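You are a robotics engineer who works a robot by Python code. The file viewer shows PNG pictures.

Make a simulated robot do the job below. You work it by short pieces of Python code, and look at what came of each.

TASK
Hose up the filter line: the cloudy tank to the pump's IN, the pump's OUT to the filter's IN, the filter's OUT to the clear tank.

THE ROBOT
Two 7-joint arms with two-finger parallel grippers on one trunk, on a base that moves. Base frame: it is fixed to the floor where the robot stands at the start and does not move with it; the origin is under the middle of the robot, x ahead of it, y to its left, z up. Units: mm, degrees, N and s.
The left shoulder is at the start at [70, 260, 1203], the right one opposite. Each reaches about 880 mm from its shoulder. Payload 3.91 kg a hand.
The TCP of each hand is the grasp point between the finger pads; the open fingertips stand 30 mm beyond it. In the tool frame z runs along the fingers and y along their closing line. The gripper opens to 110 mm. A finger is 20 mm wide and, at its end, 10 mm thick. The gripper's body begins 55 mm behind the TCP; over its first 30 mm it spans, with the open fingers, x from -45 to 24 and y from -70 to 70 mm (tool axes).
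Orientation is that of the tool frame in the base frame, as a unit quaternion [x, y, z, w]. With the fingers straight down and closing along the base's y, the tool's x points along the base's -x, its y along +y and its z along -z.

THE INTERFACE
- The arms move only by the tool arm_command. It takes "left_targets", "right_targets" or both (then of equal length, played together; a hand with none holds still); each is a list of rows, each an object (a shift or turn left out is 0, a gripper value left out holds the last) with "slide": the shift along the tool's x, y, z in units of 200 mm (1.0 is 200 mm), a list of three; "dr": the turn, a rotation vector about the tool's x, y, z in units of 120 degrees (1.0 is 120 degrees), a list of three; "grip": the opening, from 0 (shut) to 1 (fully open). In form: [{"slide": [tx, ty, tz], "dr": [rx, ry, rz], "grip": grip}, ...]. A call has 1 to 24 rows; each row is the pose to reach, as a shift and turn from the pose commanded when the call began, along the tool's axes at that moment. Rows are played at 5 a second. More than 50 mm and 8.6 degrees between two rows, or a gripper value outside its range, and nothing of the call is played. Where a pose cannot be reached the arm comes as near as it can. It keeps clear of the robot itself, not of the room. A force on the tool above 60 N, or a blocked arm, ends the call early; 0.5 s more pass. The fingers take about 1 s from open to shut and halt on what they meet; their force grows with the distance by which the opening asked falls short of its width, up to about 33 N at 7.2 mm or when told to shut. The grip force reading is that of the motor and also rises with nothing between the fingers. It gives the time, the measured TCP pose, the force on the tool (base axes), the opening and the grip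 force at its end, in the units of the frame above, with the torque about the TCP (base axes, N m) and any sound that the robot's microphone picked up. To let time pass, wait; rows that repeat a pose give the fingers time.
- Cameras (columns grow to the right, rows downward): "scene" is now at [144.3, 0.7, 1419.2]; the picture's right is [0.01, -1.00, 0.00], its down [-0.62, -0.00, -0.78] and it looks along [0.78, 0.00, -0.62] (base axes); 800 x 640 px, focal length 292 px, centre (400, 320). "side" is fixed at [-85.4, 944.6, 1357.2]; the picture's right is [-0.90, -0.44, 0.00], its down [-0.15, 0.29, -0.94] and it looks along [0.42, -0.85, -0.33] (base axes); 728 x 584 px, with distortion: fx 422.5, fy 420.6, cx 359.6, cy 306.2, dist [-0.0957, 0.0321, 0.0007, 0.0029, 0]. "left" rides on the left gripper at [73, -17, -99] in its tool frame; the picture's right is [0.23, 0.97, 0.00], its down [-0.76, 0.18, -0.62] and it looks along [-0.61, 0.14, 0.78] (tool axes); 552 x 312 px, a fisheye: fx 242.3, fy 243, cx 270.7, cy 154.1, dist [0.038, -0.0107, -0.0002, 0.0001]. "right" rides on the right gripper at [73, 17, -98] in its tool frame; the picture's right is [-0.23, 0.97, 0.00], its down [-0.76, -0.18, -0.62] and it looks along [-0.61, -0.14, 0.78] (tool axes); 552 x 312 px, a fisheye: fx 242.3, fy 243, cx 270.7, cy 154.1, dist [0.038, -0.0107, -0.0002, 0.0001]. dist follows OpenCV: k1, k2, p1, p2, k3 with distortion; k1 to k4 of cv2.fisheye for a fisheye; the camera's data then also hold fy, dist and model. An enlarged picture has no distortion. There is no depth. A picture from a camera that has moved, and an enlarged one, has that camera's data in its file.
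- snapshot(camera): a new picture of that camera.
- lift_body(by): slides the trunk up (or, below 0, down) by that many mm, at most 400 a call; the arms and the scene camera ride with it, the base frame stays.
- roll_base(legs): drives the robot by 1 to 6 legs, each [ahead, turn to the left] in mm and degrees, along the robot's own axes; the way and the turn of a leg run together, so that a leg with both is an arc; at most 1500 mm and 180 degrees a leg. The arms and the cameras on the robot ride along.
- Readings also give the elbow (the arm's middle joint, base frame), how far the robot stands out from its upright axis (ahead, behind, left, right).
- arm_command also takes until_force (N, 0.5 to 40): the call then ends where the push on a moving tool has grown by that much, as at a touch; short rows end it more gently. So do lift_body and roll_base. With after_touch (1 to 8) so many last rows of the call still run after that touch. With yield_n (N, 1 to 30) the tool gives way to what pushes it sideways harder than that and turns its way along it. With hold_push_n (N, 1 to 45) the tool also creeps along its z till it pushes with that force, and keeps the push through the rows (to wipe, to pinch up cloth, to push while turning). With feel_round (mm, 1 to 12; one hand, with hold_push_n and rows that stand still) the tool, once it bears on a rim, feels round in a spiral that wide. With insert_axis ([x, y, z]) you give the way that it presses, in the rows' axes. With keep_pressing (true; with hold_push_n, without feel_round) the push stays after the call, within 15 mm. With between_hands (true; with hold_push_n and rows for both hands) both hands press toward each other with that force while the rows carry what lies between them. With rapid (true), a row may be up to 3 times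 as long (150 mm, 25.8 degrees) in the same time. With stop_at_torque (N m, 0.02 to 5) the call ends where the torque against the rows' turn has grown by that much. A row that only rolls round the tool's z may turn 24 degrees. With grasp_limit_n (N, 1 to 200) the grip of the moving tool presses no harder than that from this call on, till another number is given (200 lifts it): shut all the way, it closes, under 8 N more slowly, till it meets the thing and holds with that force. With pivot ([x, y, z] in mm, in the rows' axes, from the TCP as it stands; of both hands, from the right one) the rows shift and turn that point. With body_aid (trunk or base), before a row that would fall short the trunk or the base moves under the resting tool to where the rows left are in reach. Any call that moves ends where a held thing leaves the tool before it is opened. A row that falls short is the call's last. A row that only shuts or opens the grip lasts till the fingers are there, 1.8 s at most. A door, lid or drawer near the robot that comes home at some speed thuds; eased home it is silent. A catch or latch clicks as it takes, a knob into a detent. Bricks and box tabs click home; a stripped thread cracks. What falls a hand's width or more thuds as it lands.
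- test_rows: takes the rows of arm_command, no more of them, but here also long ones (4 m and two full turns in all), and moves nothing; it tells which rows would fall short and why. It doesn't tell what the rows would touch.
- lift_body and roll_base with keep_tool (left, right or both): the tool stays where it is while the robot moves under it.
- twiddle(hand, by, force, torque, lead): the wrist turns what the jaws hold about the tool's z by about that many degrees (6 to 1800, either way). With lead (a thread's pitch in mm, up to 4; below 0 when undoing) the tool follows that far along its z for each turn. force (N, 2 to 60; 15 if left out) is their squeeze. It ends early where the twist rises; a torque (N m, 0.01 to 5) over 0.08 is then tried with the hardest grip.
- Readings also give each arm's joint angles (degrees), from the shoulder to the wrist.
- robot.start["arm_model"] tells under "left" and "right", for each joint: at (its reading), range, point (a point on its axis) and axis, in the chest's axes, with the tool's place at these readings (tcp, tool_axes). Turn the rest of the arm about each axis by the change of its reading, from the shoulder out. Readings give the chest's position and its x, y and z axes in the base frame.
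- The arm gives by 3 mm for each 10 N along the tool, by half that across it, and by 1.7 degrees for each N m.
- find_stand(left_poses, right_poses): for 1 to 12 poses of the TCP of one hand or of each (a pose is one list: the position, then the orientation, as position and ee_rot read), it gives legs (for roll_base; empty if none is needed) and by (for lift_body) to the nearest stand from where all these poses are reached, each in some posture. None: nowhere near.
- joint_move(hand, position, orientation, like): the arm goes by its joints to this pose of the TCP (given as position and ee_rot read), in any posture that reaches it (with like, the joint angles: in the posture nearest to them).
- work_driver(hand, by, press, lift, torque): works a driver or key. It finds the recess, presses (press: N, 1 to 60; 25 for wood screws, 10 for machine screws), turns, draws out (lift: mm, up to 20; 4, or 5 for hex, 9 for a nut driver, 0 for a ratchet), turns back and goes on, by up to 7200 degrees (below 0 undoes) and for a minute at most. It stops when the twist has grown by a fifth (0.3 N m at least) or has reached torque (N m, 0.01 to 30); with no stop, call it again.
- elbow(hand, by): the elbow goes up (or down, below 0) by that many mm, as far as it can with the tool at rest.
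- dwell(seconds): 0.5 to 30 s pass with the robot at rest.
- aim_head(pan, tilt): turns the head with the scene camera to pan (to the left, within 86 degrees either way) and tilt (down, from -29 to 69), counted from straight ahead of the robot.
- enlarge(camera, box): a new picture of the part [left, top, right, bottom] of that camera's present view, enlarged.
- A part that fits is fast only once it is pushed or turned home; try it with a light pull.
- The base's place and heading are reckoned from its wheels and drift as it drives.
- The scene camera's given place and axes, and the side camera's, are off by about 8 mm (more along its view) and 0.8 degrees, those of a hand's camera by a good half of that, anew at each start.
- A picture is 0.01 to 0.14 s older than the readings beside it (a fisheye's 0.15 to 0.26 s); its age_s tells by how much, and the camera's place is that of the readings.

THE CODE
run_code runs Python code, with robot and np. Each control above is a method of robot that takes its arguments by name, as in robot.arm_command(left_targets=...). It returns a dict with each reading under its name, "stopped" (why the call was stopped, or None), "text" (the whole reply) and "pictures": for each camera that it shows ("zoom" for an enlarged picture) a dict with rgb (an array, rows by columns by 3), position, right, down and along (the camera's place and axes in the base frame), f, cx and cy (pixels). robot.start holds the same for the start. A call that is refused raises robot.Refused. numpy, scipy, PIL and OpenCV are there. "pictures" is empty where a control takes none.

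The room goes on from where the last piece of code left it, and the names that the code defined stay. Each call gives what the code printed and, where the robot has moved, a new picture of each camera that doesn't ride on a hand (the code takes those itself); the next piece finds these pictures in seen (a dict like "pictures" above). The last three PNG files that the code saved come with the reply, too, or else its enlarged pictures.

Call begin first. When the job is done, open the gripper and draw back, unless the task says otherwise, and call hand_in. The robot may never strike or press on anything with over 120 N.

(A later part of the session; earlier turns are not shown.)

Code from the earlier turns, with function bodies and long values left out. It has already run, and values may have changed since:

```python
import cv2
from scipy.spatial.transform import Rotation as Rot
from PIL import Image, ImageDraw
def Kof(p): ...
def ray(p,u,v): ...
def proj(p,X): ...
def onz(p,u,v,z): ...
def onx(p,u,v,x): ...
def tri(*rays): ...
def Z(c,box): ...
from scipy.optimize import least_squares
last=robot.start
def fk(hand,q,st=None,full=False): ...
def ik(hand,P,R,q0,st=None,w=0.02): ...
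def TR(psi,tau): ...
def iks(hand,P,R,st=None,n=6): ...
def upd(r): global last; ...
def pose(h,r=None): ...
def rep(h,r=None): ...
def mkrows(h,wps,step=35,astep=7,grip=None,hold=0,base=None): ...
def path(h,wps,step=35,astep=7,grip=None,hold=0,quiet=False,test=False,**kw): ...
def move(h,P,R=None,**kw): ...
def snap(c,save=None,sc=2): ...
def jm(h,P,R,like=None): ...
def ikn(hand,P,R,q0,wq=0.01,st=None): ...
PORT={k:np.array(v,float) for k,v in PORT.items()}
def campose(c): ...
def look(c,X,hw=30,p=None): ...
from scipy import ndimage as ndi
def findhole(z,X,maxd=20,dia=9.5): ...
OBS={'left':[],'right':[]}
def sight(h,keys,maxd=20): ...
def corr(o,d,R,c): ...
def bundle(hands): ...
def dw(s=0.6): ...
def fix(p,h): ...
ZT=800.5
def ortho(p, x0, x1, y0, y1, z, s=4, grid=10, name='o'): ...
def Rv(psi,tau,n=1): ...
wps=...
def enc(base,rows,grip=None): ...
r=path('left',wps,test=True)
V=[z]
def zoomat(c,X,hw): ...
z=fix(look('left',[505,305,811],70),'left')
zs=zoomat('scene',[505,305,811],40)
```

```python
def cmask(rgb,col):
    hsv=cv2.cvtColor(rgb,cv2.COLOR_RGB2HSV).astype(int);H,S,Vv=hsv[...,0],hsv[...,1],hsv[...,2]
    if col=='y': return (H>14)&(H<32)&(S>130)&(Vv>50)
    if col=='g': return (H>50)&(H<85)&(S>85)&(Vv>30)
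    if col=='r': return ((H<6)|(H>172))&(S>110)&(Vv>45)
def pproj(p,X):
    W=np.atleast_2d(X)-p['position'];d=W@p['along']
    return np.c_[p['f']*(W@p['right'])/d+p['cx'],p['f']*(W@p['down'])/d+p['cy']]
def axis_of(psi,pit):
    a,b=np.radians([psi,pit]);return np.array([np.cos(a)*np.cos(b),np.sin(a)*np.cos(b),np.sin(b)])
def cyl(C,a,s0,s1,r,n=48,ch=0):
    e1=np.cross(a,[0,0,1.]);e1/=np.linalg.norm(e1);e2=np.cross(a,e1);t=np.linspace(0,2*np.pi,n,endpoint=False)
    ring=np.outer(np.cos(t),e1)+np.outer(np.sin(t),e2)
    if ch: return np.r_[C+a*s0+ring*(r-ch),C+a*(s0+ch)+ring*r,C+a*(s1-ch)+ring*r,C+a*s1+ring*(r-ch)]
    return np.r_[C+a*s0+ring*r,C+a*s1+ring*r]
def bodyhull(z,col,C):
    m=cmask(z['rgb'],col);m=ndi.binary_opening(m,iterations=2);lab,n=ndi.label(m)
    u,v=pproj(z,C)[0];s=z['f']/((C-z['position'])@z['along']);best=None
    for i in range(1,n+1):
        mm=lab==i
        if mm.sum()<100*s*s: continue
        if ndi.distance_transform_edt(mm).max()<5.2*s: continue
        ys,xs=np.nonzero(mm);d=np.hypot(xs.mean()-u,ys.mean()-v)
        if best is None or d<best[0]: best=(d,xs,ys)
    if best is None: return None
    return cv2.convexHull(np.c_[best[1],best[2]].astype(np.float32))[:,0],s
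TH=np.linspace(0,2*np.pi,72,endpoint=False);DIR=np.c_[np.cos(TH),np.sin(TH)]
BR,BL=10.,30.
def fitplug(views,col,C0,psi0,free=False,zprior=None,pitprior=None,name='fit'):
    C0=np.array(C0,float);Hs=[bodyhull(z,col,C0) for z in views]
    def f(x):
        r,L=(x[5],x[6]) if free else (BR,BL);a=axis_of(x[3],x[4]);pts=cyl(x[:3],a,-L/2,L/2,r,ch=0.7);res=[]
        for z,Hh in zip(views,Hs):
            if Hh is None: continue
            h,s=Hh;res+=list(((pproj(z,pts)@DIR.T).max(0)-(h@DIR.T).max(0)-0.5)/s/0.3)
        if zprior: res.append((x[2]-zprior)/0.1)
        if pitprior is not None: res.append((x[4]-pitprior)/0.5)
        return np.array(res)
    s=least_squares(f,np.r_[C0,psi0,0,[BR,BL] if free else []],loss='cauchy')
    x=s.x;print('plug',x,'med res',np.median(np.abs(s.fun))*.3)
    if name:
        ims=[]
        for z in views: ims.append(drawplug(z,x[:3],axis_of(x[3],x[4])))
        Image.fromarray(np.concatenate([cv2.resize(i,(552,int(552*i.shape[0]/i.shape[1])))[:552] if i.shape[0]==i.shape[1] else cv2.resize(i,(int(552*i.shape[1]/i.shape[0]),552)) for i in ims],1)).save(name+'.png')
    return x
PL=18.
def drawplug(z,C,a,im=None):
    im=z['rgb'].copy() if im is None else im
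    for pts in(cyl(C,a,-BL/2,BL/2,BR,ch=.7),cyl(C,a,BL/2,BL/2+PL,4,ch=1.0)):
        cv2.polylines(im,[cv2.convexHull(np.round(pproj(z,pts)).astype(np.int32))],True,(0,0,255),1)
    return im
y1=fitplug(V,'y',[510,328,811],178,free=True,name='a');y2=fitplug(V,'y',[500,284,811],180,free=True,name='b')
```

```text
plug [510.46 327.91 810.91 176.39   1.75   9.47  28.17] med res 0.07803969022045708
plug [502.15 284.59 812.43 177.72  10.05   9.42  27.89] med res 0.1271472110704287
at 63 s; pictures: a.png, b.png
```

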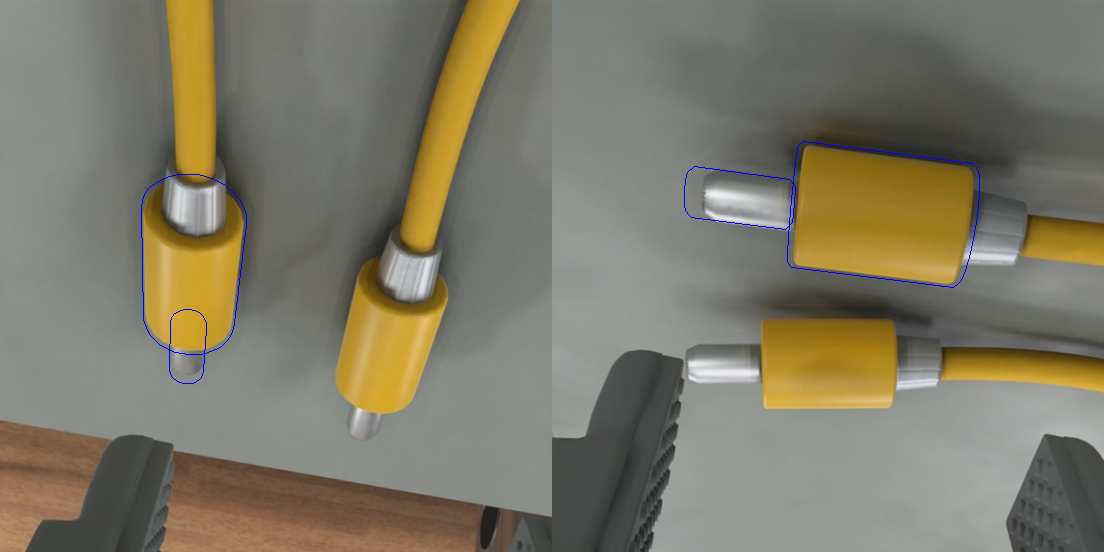

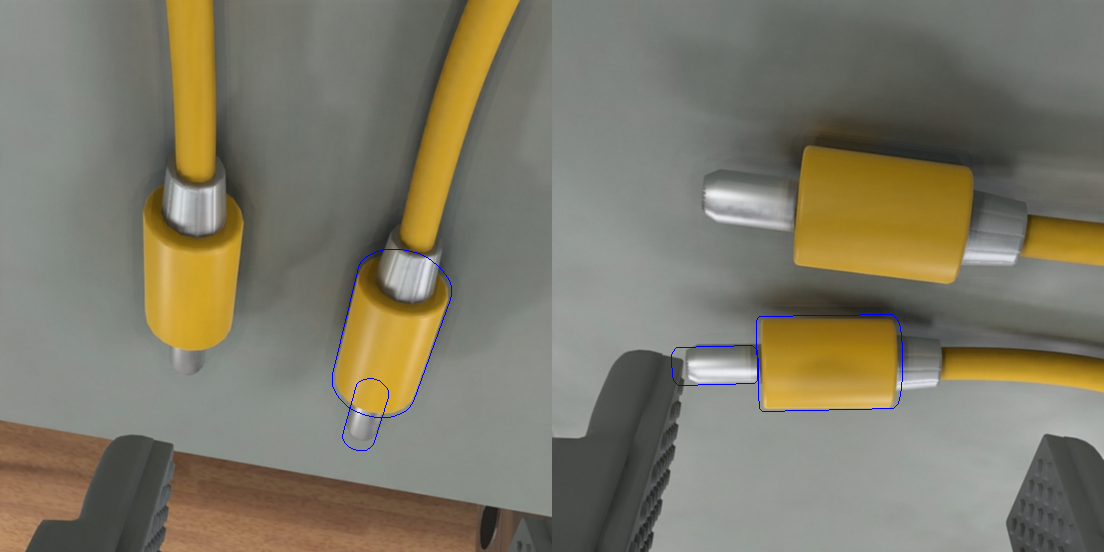

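```python
BR,BL,PL=9.5,28.,16.
def fine(h,P,R,n=2,tol=0.4,**kw):
    P=np.array(P,float)
    for i in range(n+1):
        dw(0.5);p,r=pose(h)
        if np.linalg.norm(p-P)<tol and np.degrees(Rot.from_matrix(r.T@R).magnitude())<0.3 or i==n: break
        r=move(h,P,R,quiet=True,step=10,**kw)
        if r['stopped']: break
    rep(h)
def grasp_pose(x,tau,back=1.0,gap=1.5):
    R=TR(x[3],tau);t=np.radians(tau)
    zt=ZT+(30*np.cos(t)+10*np.sin(t)-0.8)+gap
    d=(zt-x[2])/np.cos(t)
    return x[:3]-R[:,2]*d-axis_of(x[3],0)*back,R
G,RG=grasp_pose(y2,40);print(G)
wps=[([530,310,900],TR(-130,25)),(G+[5,0,45],RG),(G,RG)]
r=path('left',wps,test=True)
if 'every row' in r['text']:
    path('left',wps[:2],grip=29);fine('left',G+[0,0,25],RG)
    z=fix(look('left',y2[:3],70),'left');Image.fromarray(drawplug(z,y2[:3],axis_of(*y2[3:5]))).save('a.png')
```

```text
[518.39 283.94 830.61]
every row is in reach
left t 65.7 stop None p [524.9 283.8 876.1] z [-0.64  0.03 -0.77] y [-0.05 -1.   -0.  ] F [0.5, 0.3, 0.4] w 28.5 gf 0.1 q [ 103.   18. -138.   82.  -76.   51.  -44.]
left t 68.8 stop None p [518.2 283.8 855.7] z [-0.64  0.03 -0.77] y [-0.04 -1.   -0.  ] F [-0.4, -0.4, 0.2] w 28.5 gf 0.0 q [ 101.   20. -137.   83.  -74.   48.  -42.]
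at 69 s; pictures: scene, side, a.png
```

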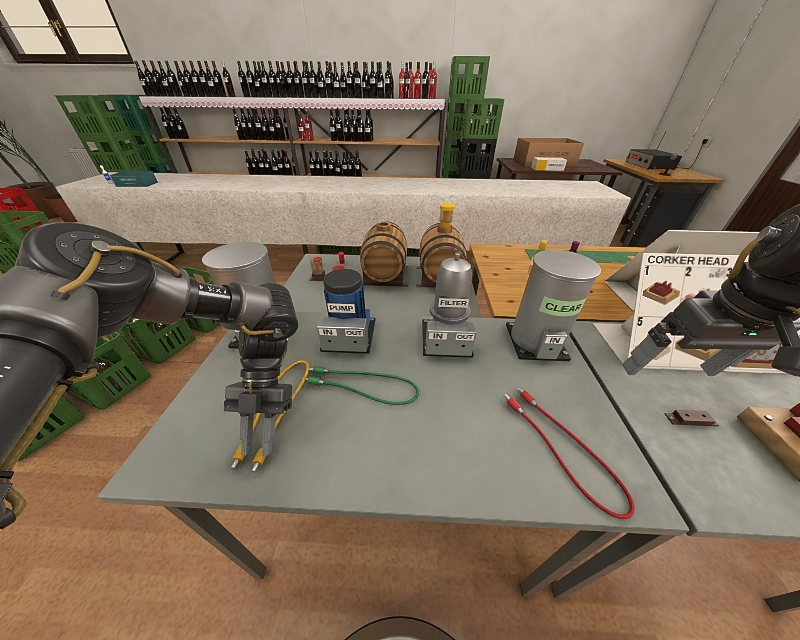

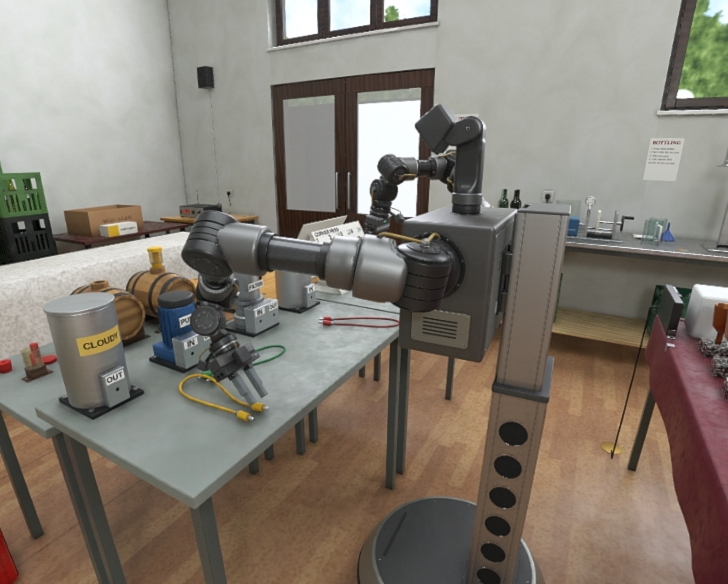

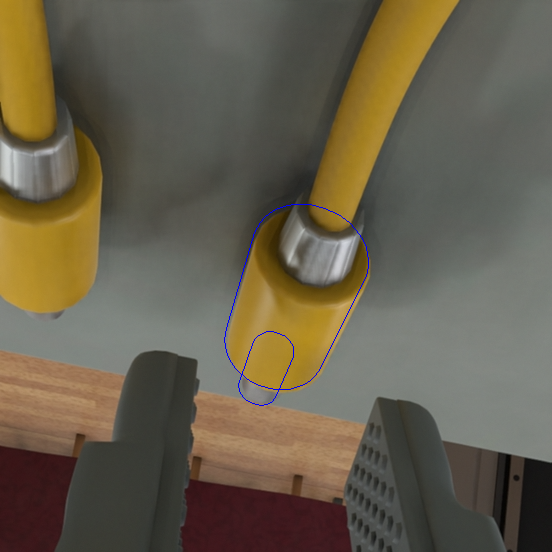

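```python
def grip(h,w,n=2,**kw):
    r=upd(robot.arm_command(**{h+'_targets':[{'grip':w/110}]*n},**kw));rep(h);return r
r=move('left',G,RG,step=5,until_force=5)
if not r['stopped']:
    fine('left',G,RG,n=1)
    grip('left',0,3);dw()
    z=fix(look('left',y2[:3],70),'left');Image.fromarray(drawplug(z,y2[:3],axis_of(*y2[3:5]))).save('a.png')
    zs=zoomat('side',y2[:3],45);Image.fromarray(zs['rgb']).save('b.png')
```

```text
left t 70.4 stop None p [517.5 282.9 831.1] z [-0.64  0.02 -0.76] y [-0.04 -1.    0.  ] F [-0.1, 0.3, -0.7] w 28.5 gf 0.1 q [  98.   18. -138.   80.  -73.   48.  -43.]
left t 71.9 stop None p [518.3 285.  828.6] z [-0.64  0.02 -0.76] y [-0.04 -1.    0.  ] F [-0.1, 0.1, 1.2] w 28.5 gf 0.2 q [  97.   18. -138.   80.  -73.   48.  -43.]
left t 73.1 stop None p [518.5 284.9 828.6] z [-0.65  0.03 -0.76] y [-0.04 -1.    0.  ] F [0.0, 0.1, 0.6] w 17.3 gf 32.7 q [  97.   18. -138.   80.  -73.   48.  -43.]
at 74 s; pictures: scene, side, a.png, b.png
```

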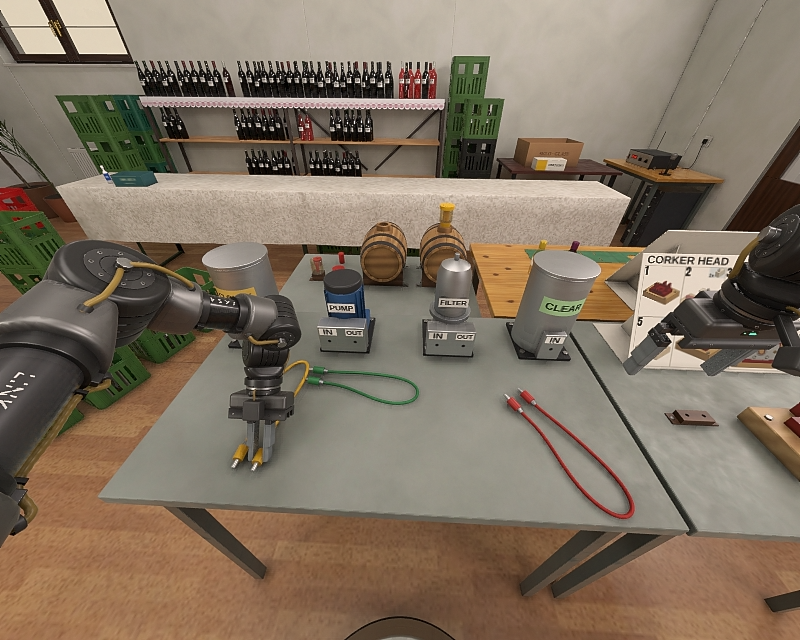

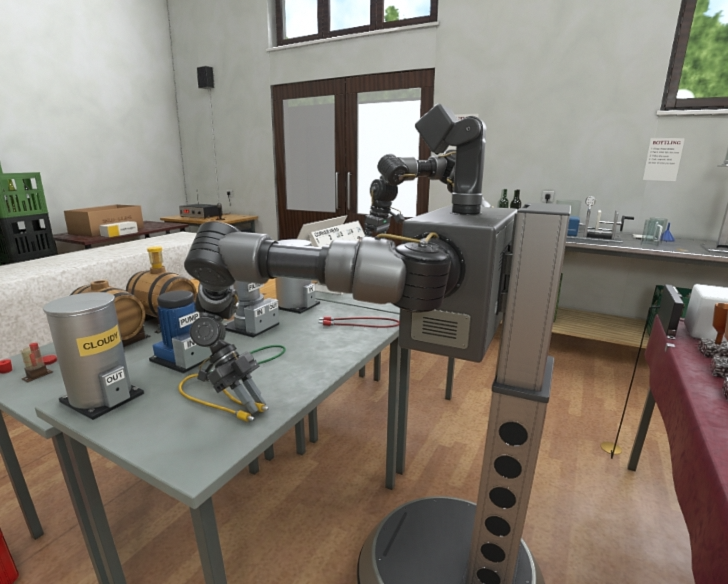

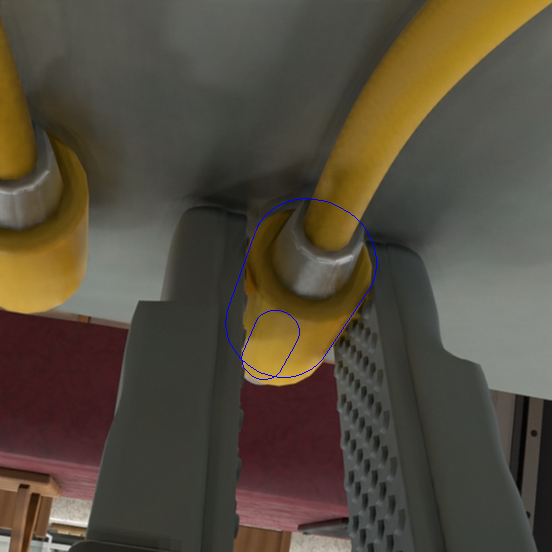

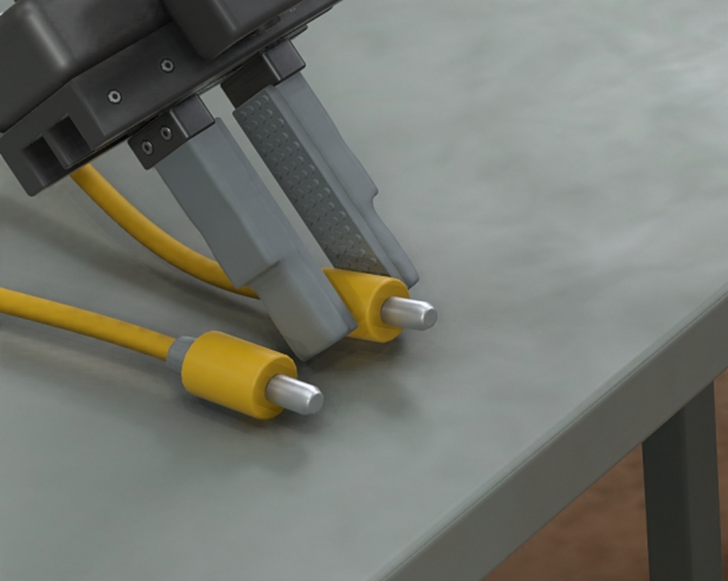

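```python
P0,R0_=pose('left')
wps=[([525,285,870],TR(-182,36)),([540,280,940],TR(-165,22)),([560,280,1000],TR(-120,20)),([580,300,1030],TR(-80,25))]
r=path('left',wps,test=True)
if 'every row' in r['text']:
    path('left',wps,step=20,astep=5);dw();snap('left','L')
```

```text
every row is in reach
left t 79.9 stop None p [ 579.7  299.2 1031. ] z [ 0.08 -0.42 -0.91] y [0.98 0.17 0.  ] F [-0.3, 0.2, -0.9] w 17.3 gf 33.0 q [ 115.   55. -106.  108.  -66.   26.   70.]
at 81 s; pictures: scene, side, L.png
```

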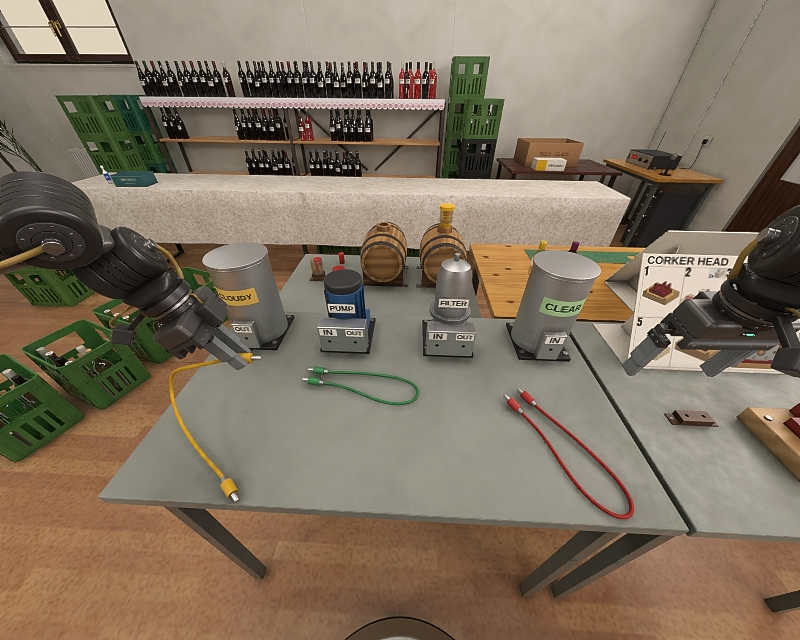

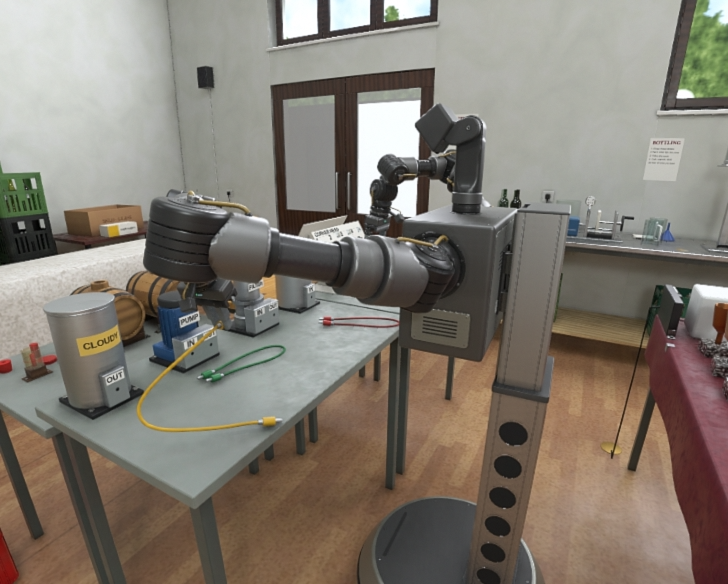

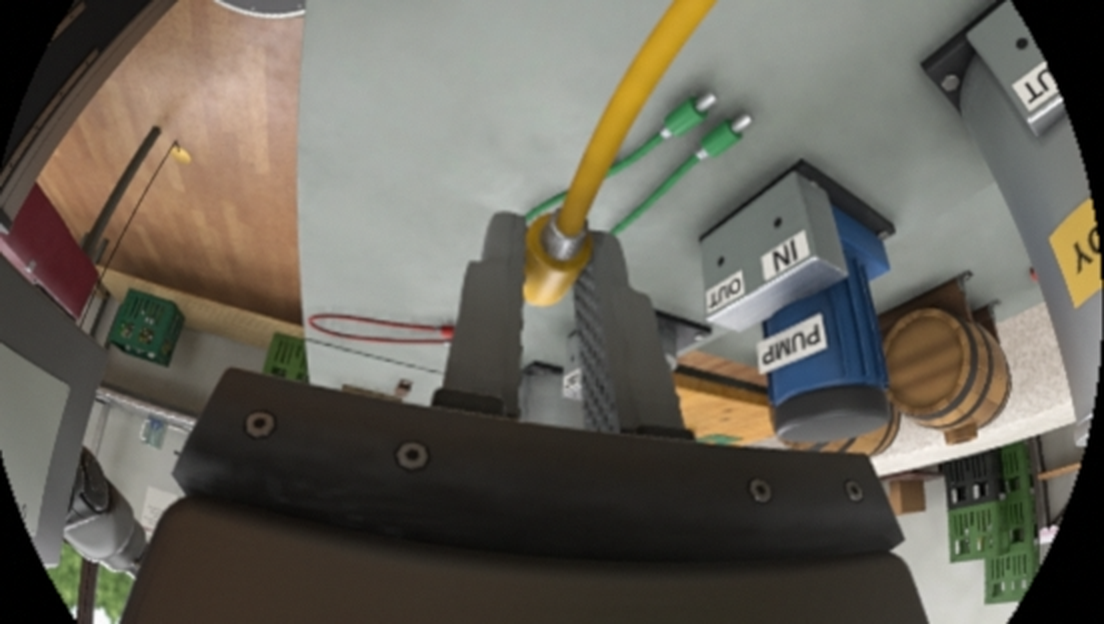

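```python
print(tri(ray(seen['scene'],229,488),ray(seen['side'],268,421)))
wps=[([660,290,1030],TR(-65,25)),([700,300,1030],TR(-35,27))]
r=path('left',wps,test=True)
if 'every row' in r['text']:
    path('left',wps,step=15,astep=4);dw()
```

```text
(array([445.62, 320.62, 805.9 ]), [5.583091066071149, 5.583091066070984])
every row is in reach
left t 84.8 stop None p [ 701.6  301.4 1030.1] z [ 0.38 -0.26 -0.89] y [0.56 0.83 0.  ] F [0.6, 0.6, 0.2] w 17.3 gf 33.2 q [ 110.   46. -104.   94.  -63.    7.  107.]
at 85 s; pictures: scene, side
```

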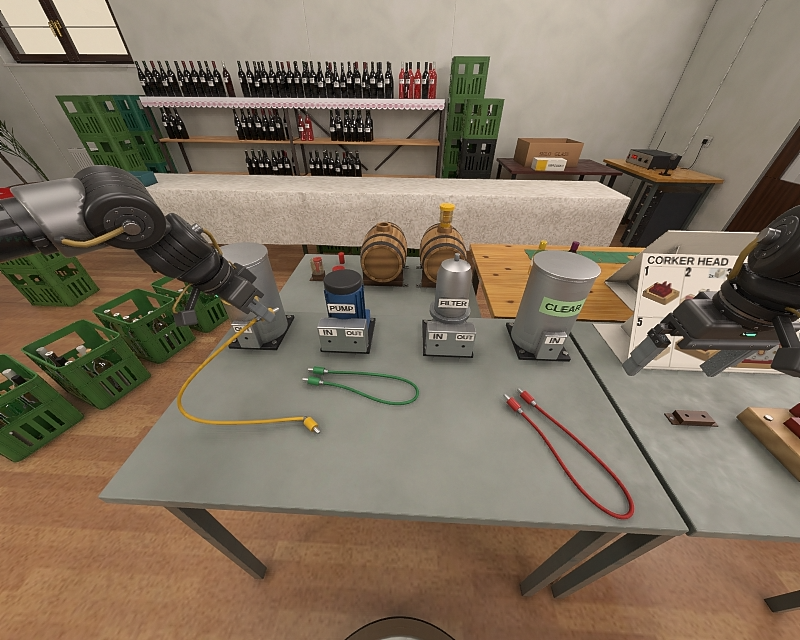

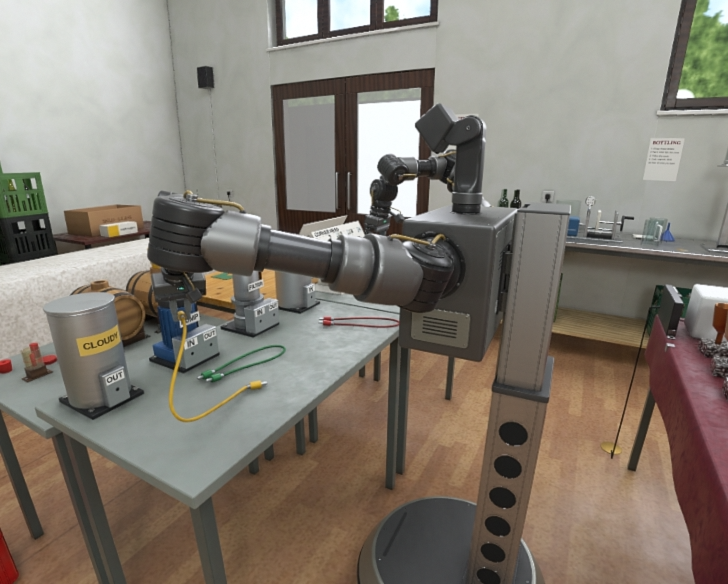

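```python
wps=[([715,350,980],TR(-12,30)),([725,433,875],TR(-2,30))]
r=path('left',wps,test=True)
if 'every row' in r['text']:
    path('left',wps,step=15,astep=4);dw(1)
    P,R=pose('left')
    CT=R0_.T@(y2[:3]-P0);AT=R0_.T@axis_of(*y2[3:5]);print('in tool',CT,AT)
    C=P+R@CT;A=R@AT
    zh=fix(look('left',C,70),'left');Image.fromarray(drawplug(zh,C,A)).save('a.png')
    zd=zoomat('side',C,45);Image.fromarray(drawplug(zd,C,A)).save('b.png')
    zs=zoomat('scene',C,45);Image.fromarray(drawplug(zs,C,A)).save('c.png')
```

```text
every row is in reach
left t 89.0 stop None p [723.6 433.7 874.4] z [ 0.5  -0.01 -0.87] y [0.04 1.   0.01] F [0.6, -0.1, -0.6] w 17.3 gf 33.2 q [  94.   53. -109.   86.  -48.  -12.  119.]
in tool [-2.02  0.96 22.89] [-0.86  0.    0.5 ]
at 90 s; pictures: scene, side, a.png, b.png, c.png
```

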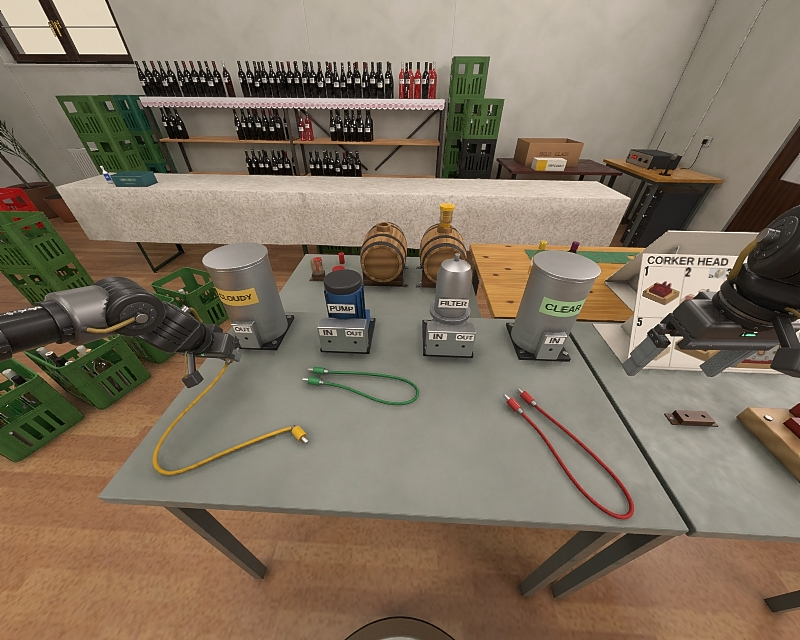

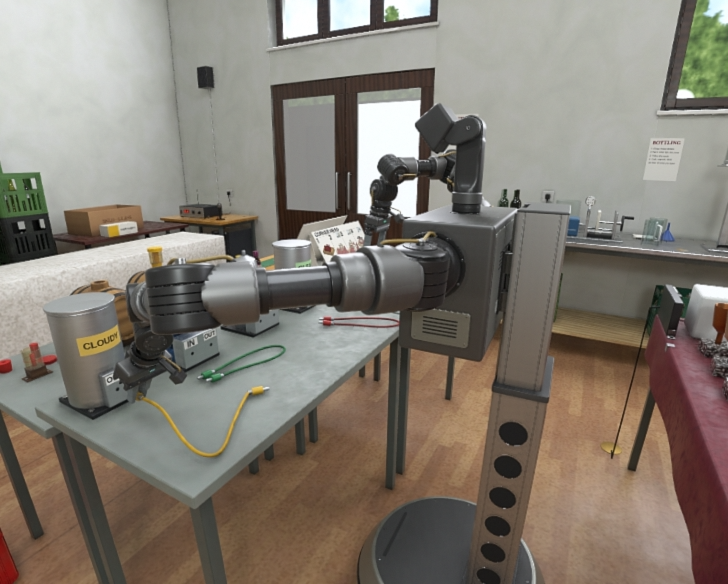

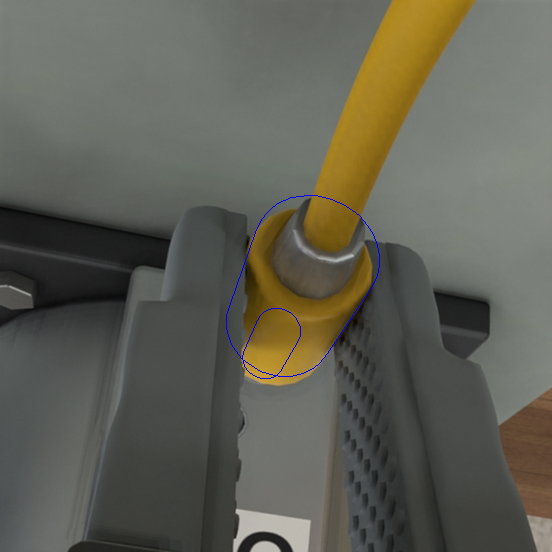

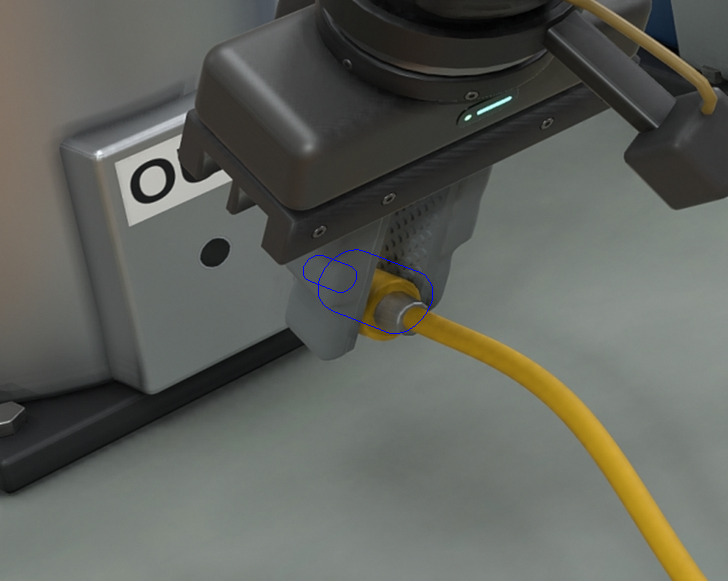

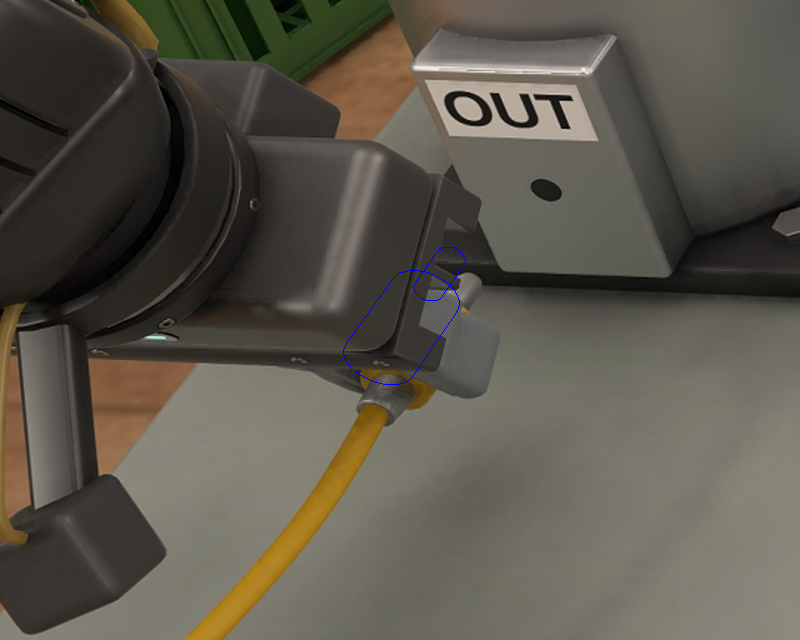

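```python
def fit_inhand(h,col,CT,AT,name='a',hw=46):
    P,R=pose(h);C=P+R@CT
    z=fix(look(h,C,hw),h)
    m=ndi.binary_opening(cmask(z['rgb'],col),iterations=2)
    # keep blob(s) near predicted body
    A=R@AT;pred=np.zeros(m.shape,np.uint8);cv2.fillConvexPoly(pred,cv2.convexHull(np.round(pproj(z,cyl(C,A,-12,14,8))).astype(np.int32)),1)
    lab,n=ndi.label(m);cnt=[((lab==i)&(pred>0)).sum() for i in range(1,n+1)];mm=lab==(1+int(np.argmax(cnt)))
    ys,xs=np.nonzero(mm);hull=cv2.convexHull(np.c_[xs,ys].astype(np.float32))[:,0]
    s=z['f']/((C-z['position'])@z['along']);sup=(hull@DIR.T).max(0)
    th0=np.degrees(np.arctan2(AT[2],-AT[0]))
    def mk(x):
        t=np.radians(x[3]);return np.array(x[:3]),np.array([-np.cos(t),0,np.sin(t)])
    def f(x):
        ct,at=mk(x);d=((pproj(z,cyl(P+R@ct,R@at,-BL/2,BL/2,BR,ch=.7))@DIR.T).max(0)-sup-.5)/s
        d=np.where(d>0,np.sqrt(np.log1p((d/.12)**2)),d/.12)
        return np.r_[d,(x[0]-CT[0])/1.0,x[1]/1.0,(x[2]-CT[2])/1.0,(x[3]-th0)/1.5]
    best=None
    for dz in(0,-1.5,1.5):
        r=least_squares(f,[CT[0]+dz,0,CT[2]+dz,th0])
        if best is None or r.cost<best.cost: best=r
    ct,at=mk(best.x);print('in hand',best.x,'prior',CT,round(th0,1),'cost',round(best.cost,1))
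    Image.fromarray(drawplug(z,P+R@ct,R@at)).save(name+'.png')
    return ct,at
CT1,AT1=fit_inhand('left','y',CT,AT)
P,R=pose('left');print('tip',P+R@(CT1+AT1*30),'axis',R@AT1,'port',PORT['C'])
```

```text
in hand [-3.56  0.25 21.78 31.81] prior [-2.02  0.96 22.89] 30.2 cost 57.9
tip [767.61 432.58 856.5 ] axis [ 1.   -0.04 -0.03] port [810.24 431.72 852.13]
at 90 s; pictures: a.png
```

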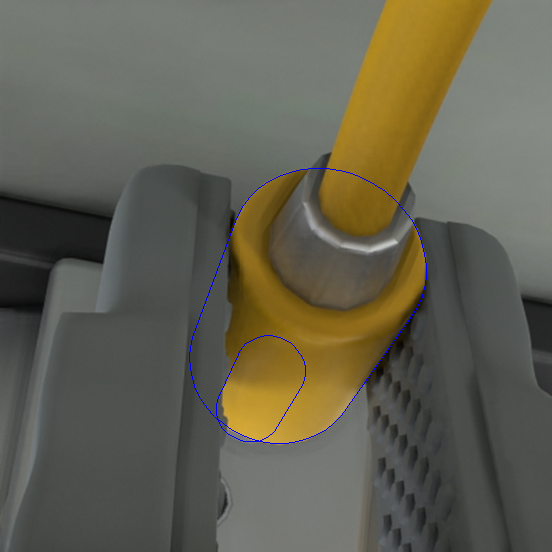

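```python
PSI=-1.95;N=axis_of(PSI,0)
def ins_pose(port,CT,AT,d):
    # d: depth of the pin's tip in the hole (16 = home)
    tau=np.degrees(np.arctan2(AT[2],-AT[0]));R=TR(PSI,tau)
    return PORT[port]+N*d-R@(CT+AT*30),R
def views(h,port,CT,AT,hw=30):
    P,R=pose(h);C=P+R@CT;A=R@AT;tip=C+30*A;e=tip-PORT[port]
    print('tip depth %.1f lateral %.1f up %.1f'%(e@N,e@np.cross([0,0,1],N),e[2]))
    ims=[]
    for c in('scene','side'):
        z=zoomat(c,PORT[port]-N*12,hw);ims.append(cv2.resize(z['rgb'],(600,480)))
    z=fix(look(h,C,46),h);ims.append(cv2.resize(drawplug(z,C,A),(480,480)))
    Image.fromarray(np.concatenate(ims,1)).save('v.png')
P,R=ins_pose('C',CT1,AT1,-15);move('left',P,R,step=8);fine('left',P,R)
P,R=ins_pose('C',CT1,AT1,-4);move('left',P,R,step=3);fine('left',P,R)
views('left','C',CT1,AT1)
```

```text
left t 91.2 stop None p [749.9 434.2 869.8] z [ 0.53 -0.02 -0.85] y [ 0.04  1.   -0.  ] F [0.4, -0.7, 0.1] w 17.3 gf 33.1 q [  92.   50. -108.   80.  -45.  -11.  116.]
left t 94.0 stop None p [752.3 435.1 869.1] z [ 0.53 -0.02 -0.85] y [ 0.03  1.   -0.  ] F [0.6, 0.4, 0.8] w 17.3 gf 32.5 q [  91.   50. -108.   79.  -45.  -11.  116.]
left t 95.2 stop None p [759.1 431.2 868.3] z [ 0.53 -0.02 -0.85] y [ 0.03  1.   -0.  ] F [-0.4, 0.1, -0.7] w 17.3 gf 33.0 q [  91.   48. -108.   77.  -44.  -10.  116.]
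left t 97.6 stop None p [762.  433.1 869.4] z [ 0.53 -0.01 -0.85] y [0.02 1.   0.  ] F [0.0, 0.7, 0.0] w 17.3 gf 32.9 q [  91.   48. -108.   76.  -45.  -10.  116.]
tip depth -3.8 lateral 0.5 up 0.6
at 98 s; pictures: scene, side, v.png
```

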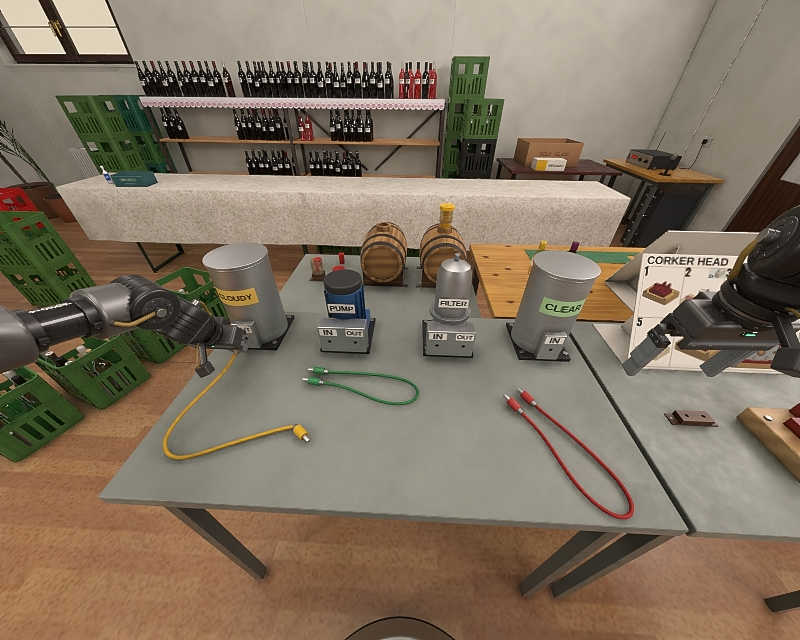

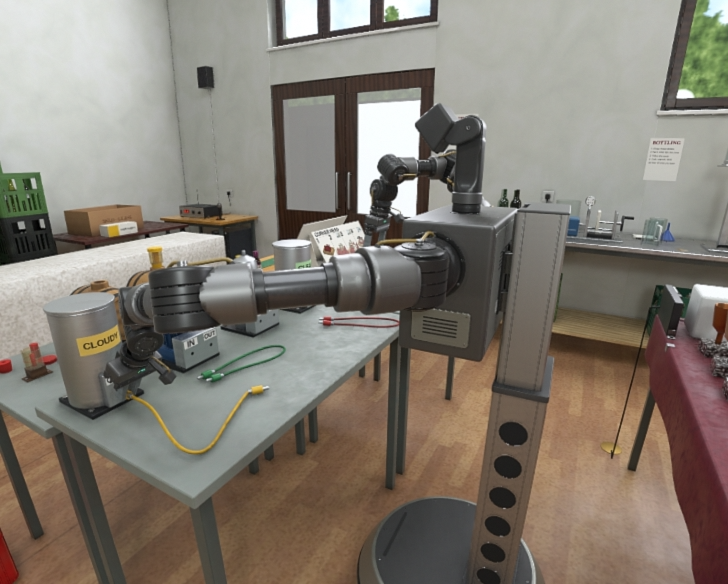

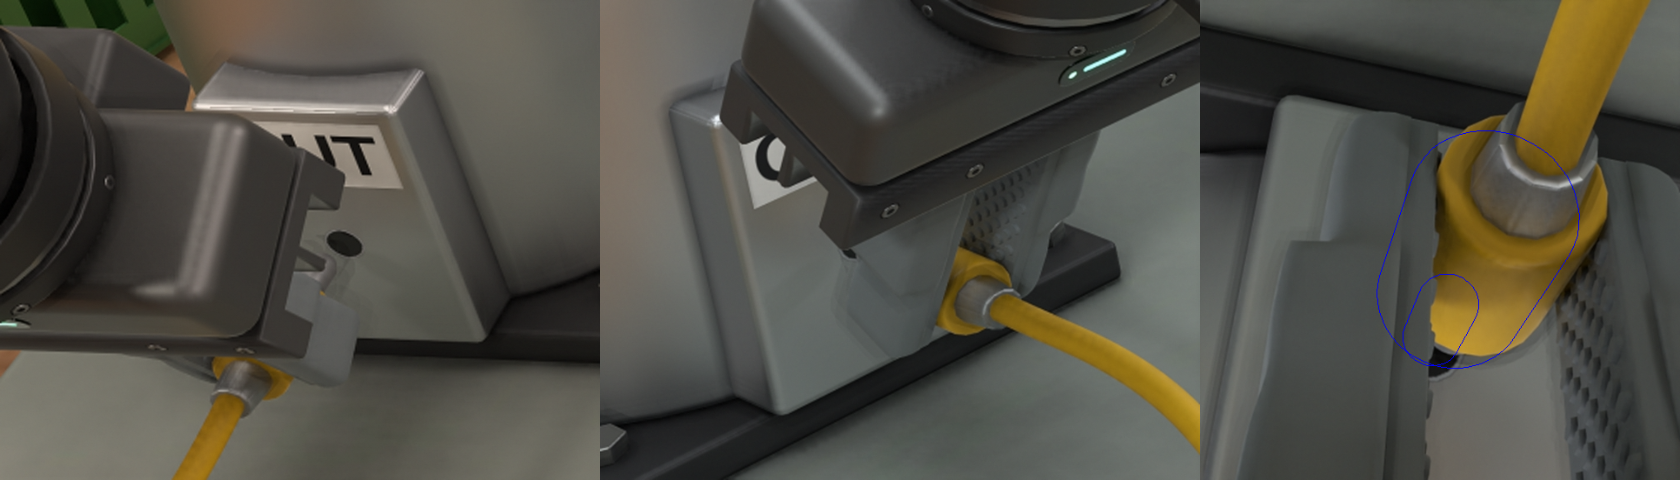

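```python
for i in range(4):
    s=robot.snapshot(camera='left');p=s['pictures']['left'];P,R=pose('left')
    print(last['t'],P,last['left_ee_rot'],'cam',p['position'],'in tool',R.T@(p['position']-P),R.T@p['along'],[k for k in s if k!='pictures'][:6])
    dw(0.5)
P,R=pose('left');C=P+R@CT1
z=fix(look('left',C,46),'left');print(z['position'],z['cx'],z['cy'],z['f']);Image.fromarray(drawplug(z,C,R@AT1)).save('a.png')
print(last['text'])
```

```text
97.6 [762.  433.1 869.4] [0.012, 0.962, -0.001, 0.274] cam [646.9 421.5 914.1] in tool [ 73.98 -14.11 -98.53] [-0.61  0.14  0.78] ['stopped', 'text', 'taken']
98.1 [762.  433.  869.4] [0.013, 0.962, -0.002, 0.274] cam [647.  421.5 914.1] in tool [ 73.88 -14.35 -98.44] [-0.61  0.14  0.78] ['stopped', 'text', 'taken']
98.6 [762.  433.  869.4] [0.013, 0.962, -0.002, 0.274] cam [647.  421.5 914.1] in tool [ 73.88 -14.35 -98.44] [-0.61  0.14  0.78] ['stopped', 'text', 'taken']
99.2 [762.  433.  869.4] [0.013, 0.962, -0.002, 0.274] cam [647.  421.5 914.1] in tool [ 73.88 -14.35 -98.44] [-0.61  0.14  0.78] ['stopped', 'text', 'taken']
[644.48 417.31 913.77] 316.8 414.8 1419.7
t: 99.7
left_position: [762.0, 433.1, 869.4]
left_ee_rot: [0.013, 0.962, -0.002, 0.274]
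left_ft_force: [-0.6, 0.3, 0.4]
left_mean force: [-0.15, -0.1, -0.3]
left_wrist_torque: [0.07, -0.02, 0.0]
left_grip_width: 17.3
left_gripper_force: 33.2
left_joint angles: [91.0, 48.3, -108.1, 76.4, -45.0, -10.1, 115.7]
left_elbow: [414.0, 522.1, 1163.2]
right_position: [519.3, -400.0, 1080.7]
right_ee_rot: [0.0, 0.996, 0.002, 0.087]
right_ft_force: [0.4, 0.5, 0.3]
right_mean force: [0.11, -0.28, 0.36]
right_wrist_torque: [0.03, -0.03, 0.01]
right_grip_width: 110.1
right_gripper_force: 0.1
right_joint angles: [143.5, 56.0, -127.9, 121.1, -77.9, 19.5, 149.3]
right_elbow: [295.5, -563.6, 1342.9]
trunk travel left (down, up): [-678.0, 262.0]
robot x, y, heading: [71.5, 0.9, 0.2]
stands out: [716.0, 284.0, 598.0, 640.0]
chest position: [70.8, -0.6, 1167.7]
chest axes: [[1.0, 0.0003, -0.0002], [-0.0003, 1.0, 0.0], [0.0002, 0.0, 1.0]]
head pan, tilt: [0.3, 38.6]
at 100 s; pictures: scene, side, a.png
```

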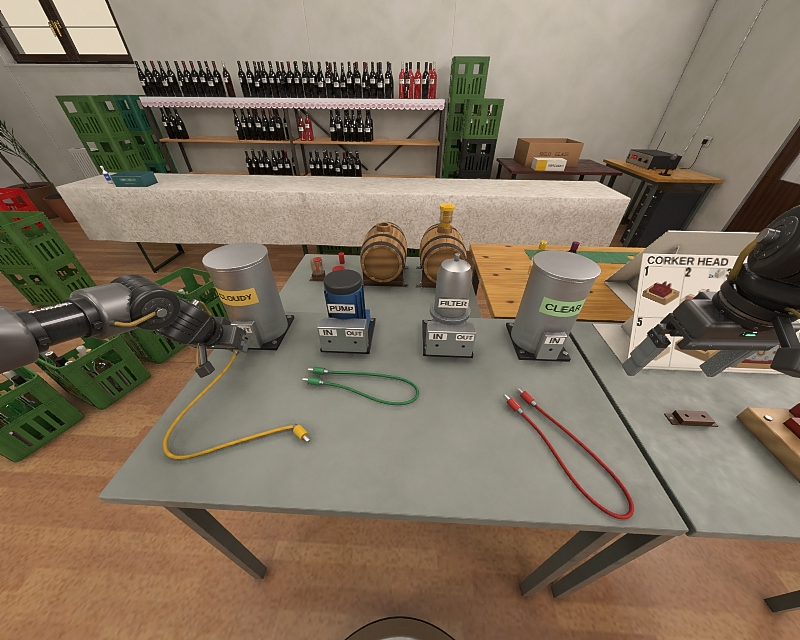

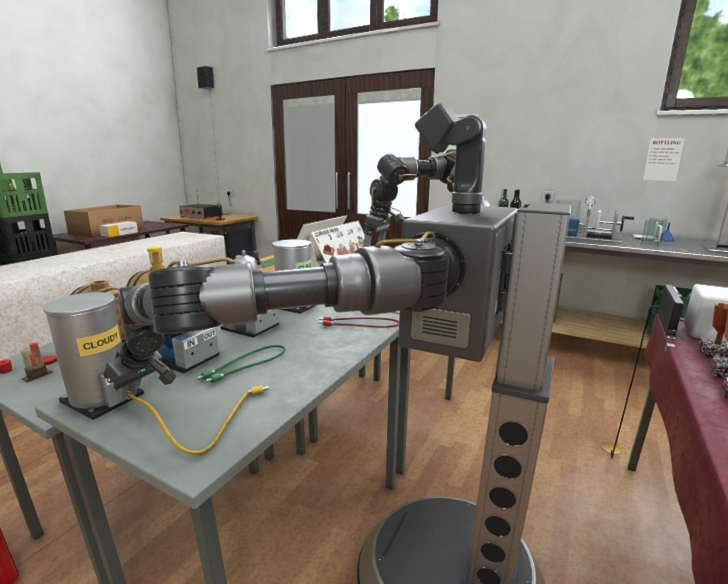

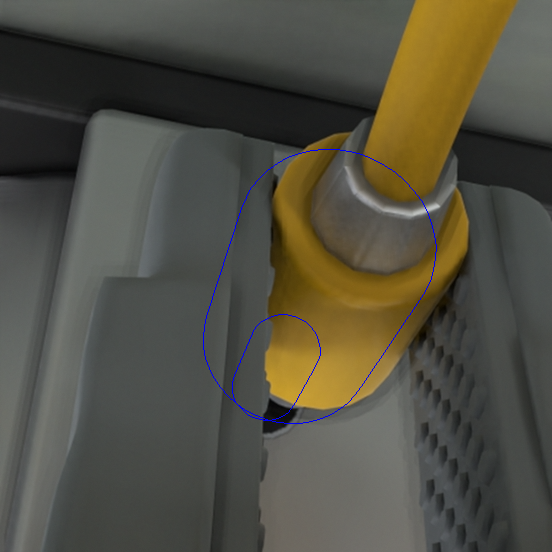

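```python
CAMT={'left':np.array([73,-17,-99.]),'right':np.array([73,17,-98.])}
def rel(h,d,n=1,hold=0,R=None,**kw):
    R=pose(h)[1] if R is None else R
    rows=[{'slide':[float(x) for x in R.T@np.array(d,float)*(i+1)/n/200]} for i in range(n)];rows+=[rows[-1]]*hold
    return upd(robot.arm_command(**{h+'_targets':rows},**kw))
Rk=pose('left')[1];acc=np.zeros(3);log=[]
for d in [(-10,0,0),(-5,0,0),(0,4,0),(0,0,4),(0,-4,0),(0,0,-4),(-5,0,0),(0,-4,0),(0,4,0),(5,0,0)]:
    rel('left',d,2,1,Rk);acc+=d;dw(0.7);p=snap('left');P,R=pose('left')
    F,RF=fk('left',last['left_joint angles'])
    log.append(np.r_[P-acc,p['position']-Rk@CAMT['left']-acc,F-acc,np.degrees(Rot.from_matrix(R@Rk.T).as_rotvec()),p['along']*57.3])
log=np.array(log);print(log);print(log.mean(0));print(log.std(0))
print(np.array([R.T@(o-P) for k,o,d,P,R,_ in OBS['left']]).mean(0),np.array([R.T@(o-P) for k,o,d,P,R,_ in OBS['left']]).std(0))
```

```text
[[762.   433.6  868.   761.81 436.26 866.97 762.7  433.04 869.16   0.11  -0.     0.03  53.35   6.89 -19.74]
 [761.3  433.9  869.1  761.71 434.26 867.47 762.1  433.72 868.66   0.11  -0.     0.03  53.37   6.87 -19.69]
 [761.   435.2  868.6  762.11 434.76 867.37 762.44 433.96 869.43   0.08  -0.     0.14  53.39   6.81 -19.65]
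 [760.6  434.5  867.9  762.11 435.26 867.97 762.69 433.29 868.66   0.11  -0.     0.03  53.39   6.9  -19.64]
 [763.   434.   869.2  761.21 434.66 869.57 762.16 433.59 869.37   0.11  -0.     0.03  53.34   6.78 -19.81]
 [762.6  434.9  869.8  762.11 433.96 868.67 762.55 433.71 869.55   0.11  -0.     0.03  53.37   6.82 -19.69]
 [761.7  433.8  868.7  762.01 435.36 869.47 762.47 433.01 869.19   0.03  -0.    -0.11  53.39   6.77 -19.65]
 [762.   434.3  868.6  761.81 434.76 868.77 762.46 433.64 869.91   0.03  -0.14  -0.11  53.35   6.83 -19.78]
 [761.   433.3  868.3  761.71 434.26 868.47 762.71 433.12 869.34   0.03  -0.14  -0.11  53.38   6.77 -19.71]
 [761.3  434.9  869.5  761.01 434.76 867.87 761.3  433.45 869.38   0.03  -0.14  -0.11  53.34   6.81 -19.8 ]]
[761.65 434.24 868.77 761.76 434.83 868.26 762.36 433.45 869.27   0.08  -0.04  -0.01  53.37   6.83 -19.72]
[0.72 0.59 0.59 0.36 0.63 0.83 0.4  0.31 0.36 0.04 0.06 0.08 0.02 0.04 0.06]
[ 73.87 -16.13 -98.83] [0.73 0.78 0.66]
at 114 s; pictures: scene, side
```

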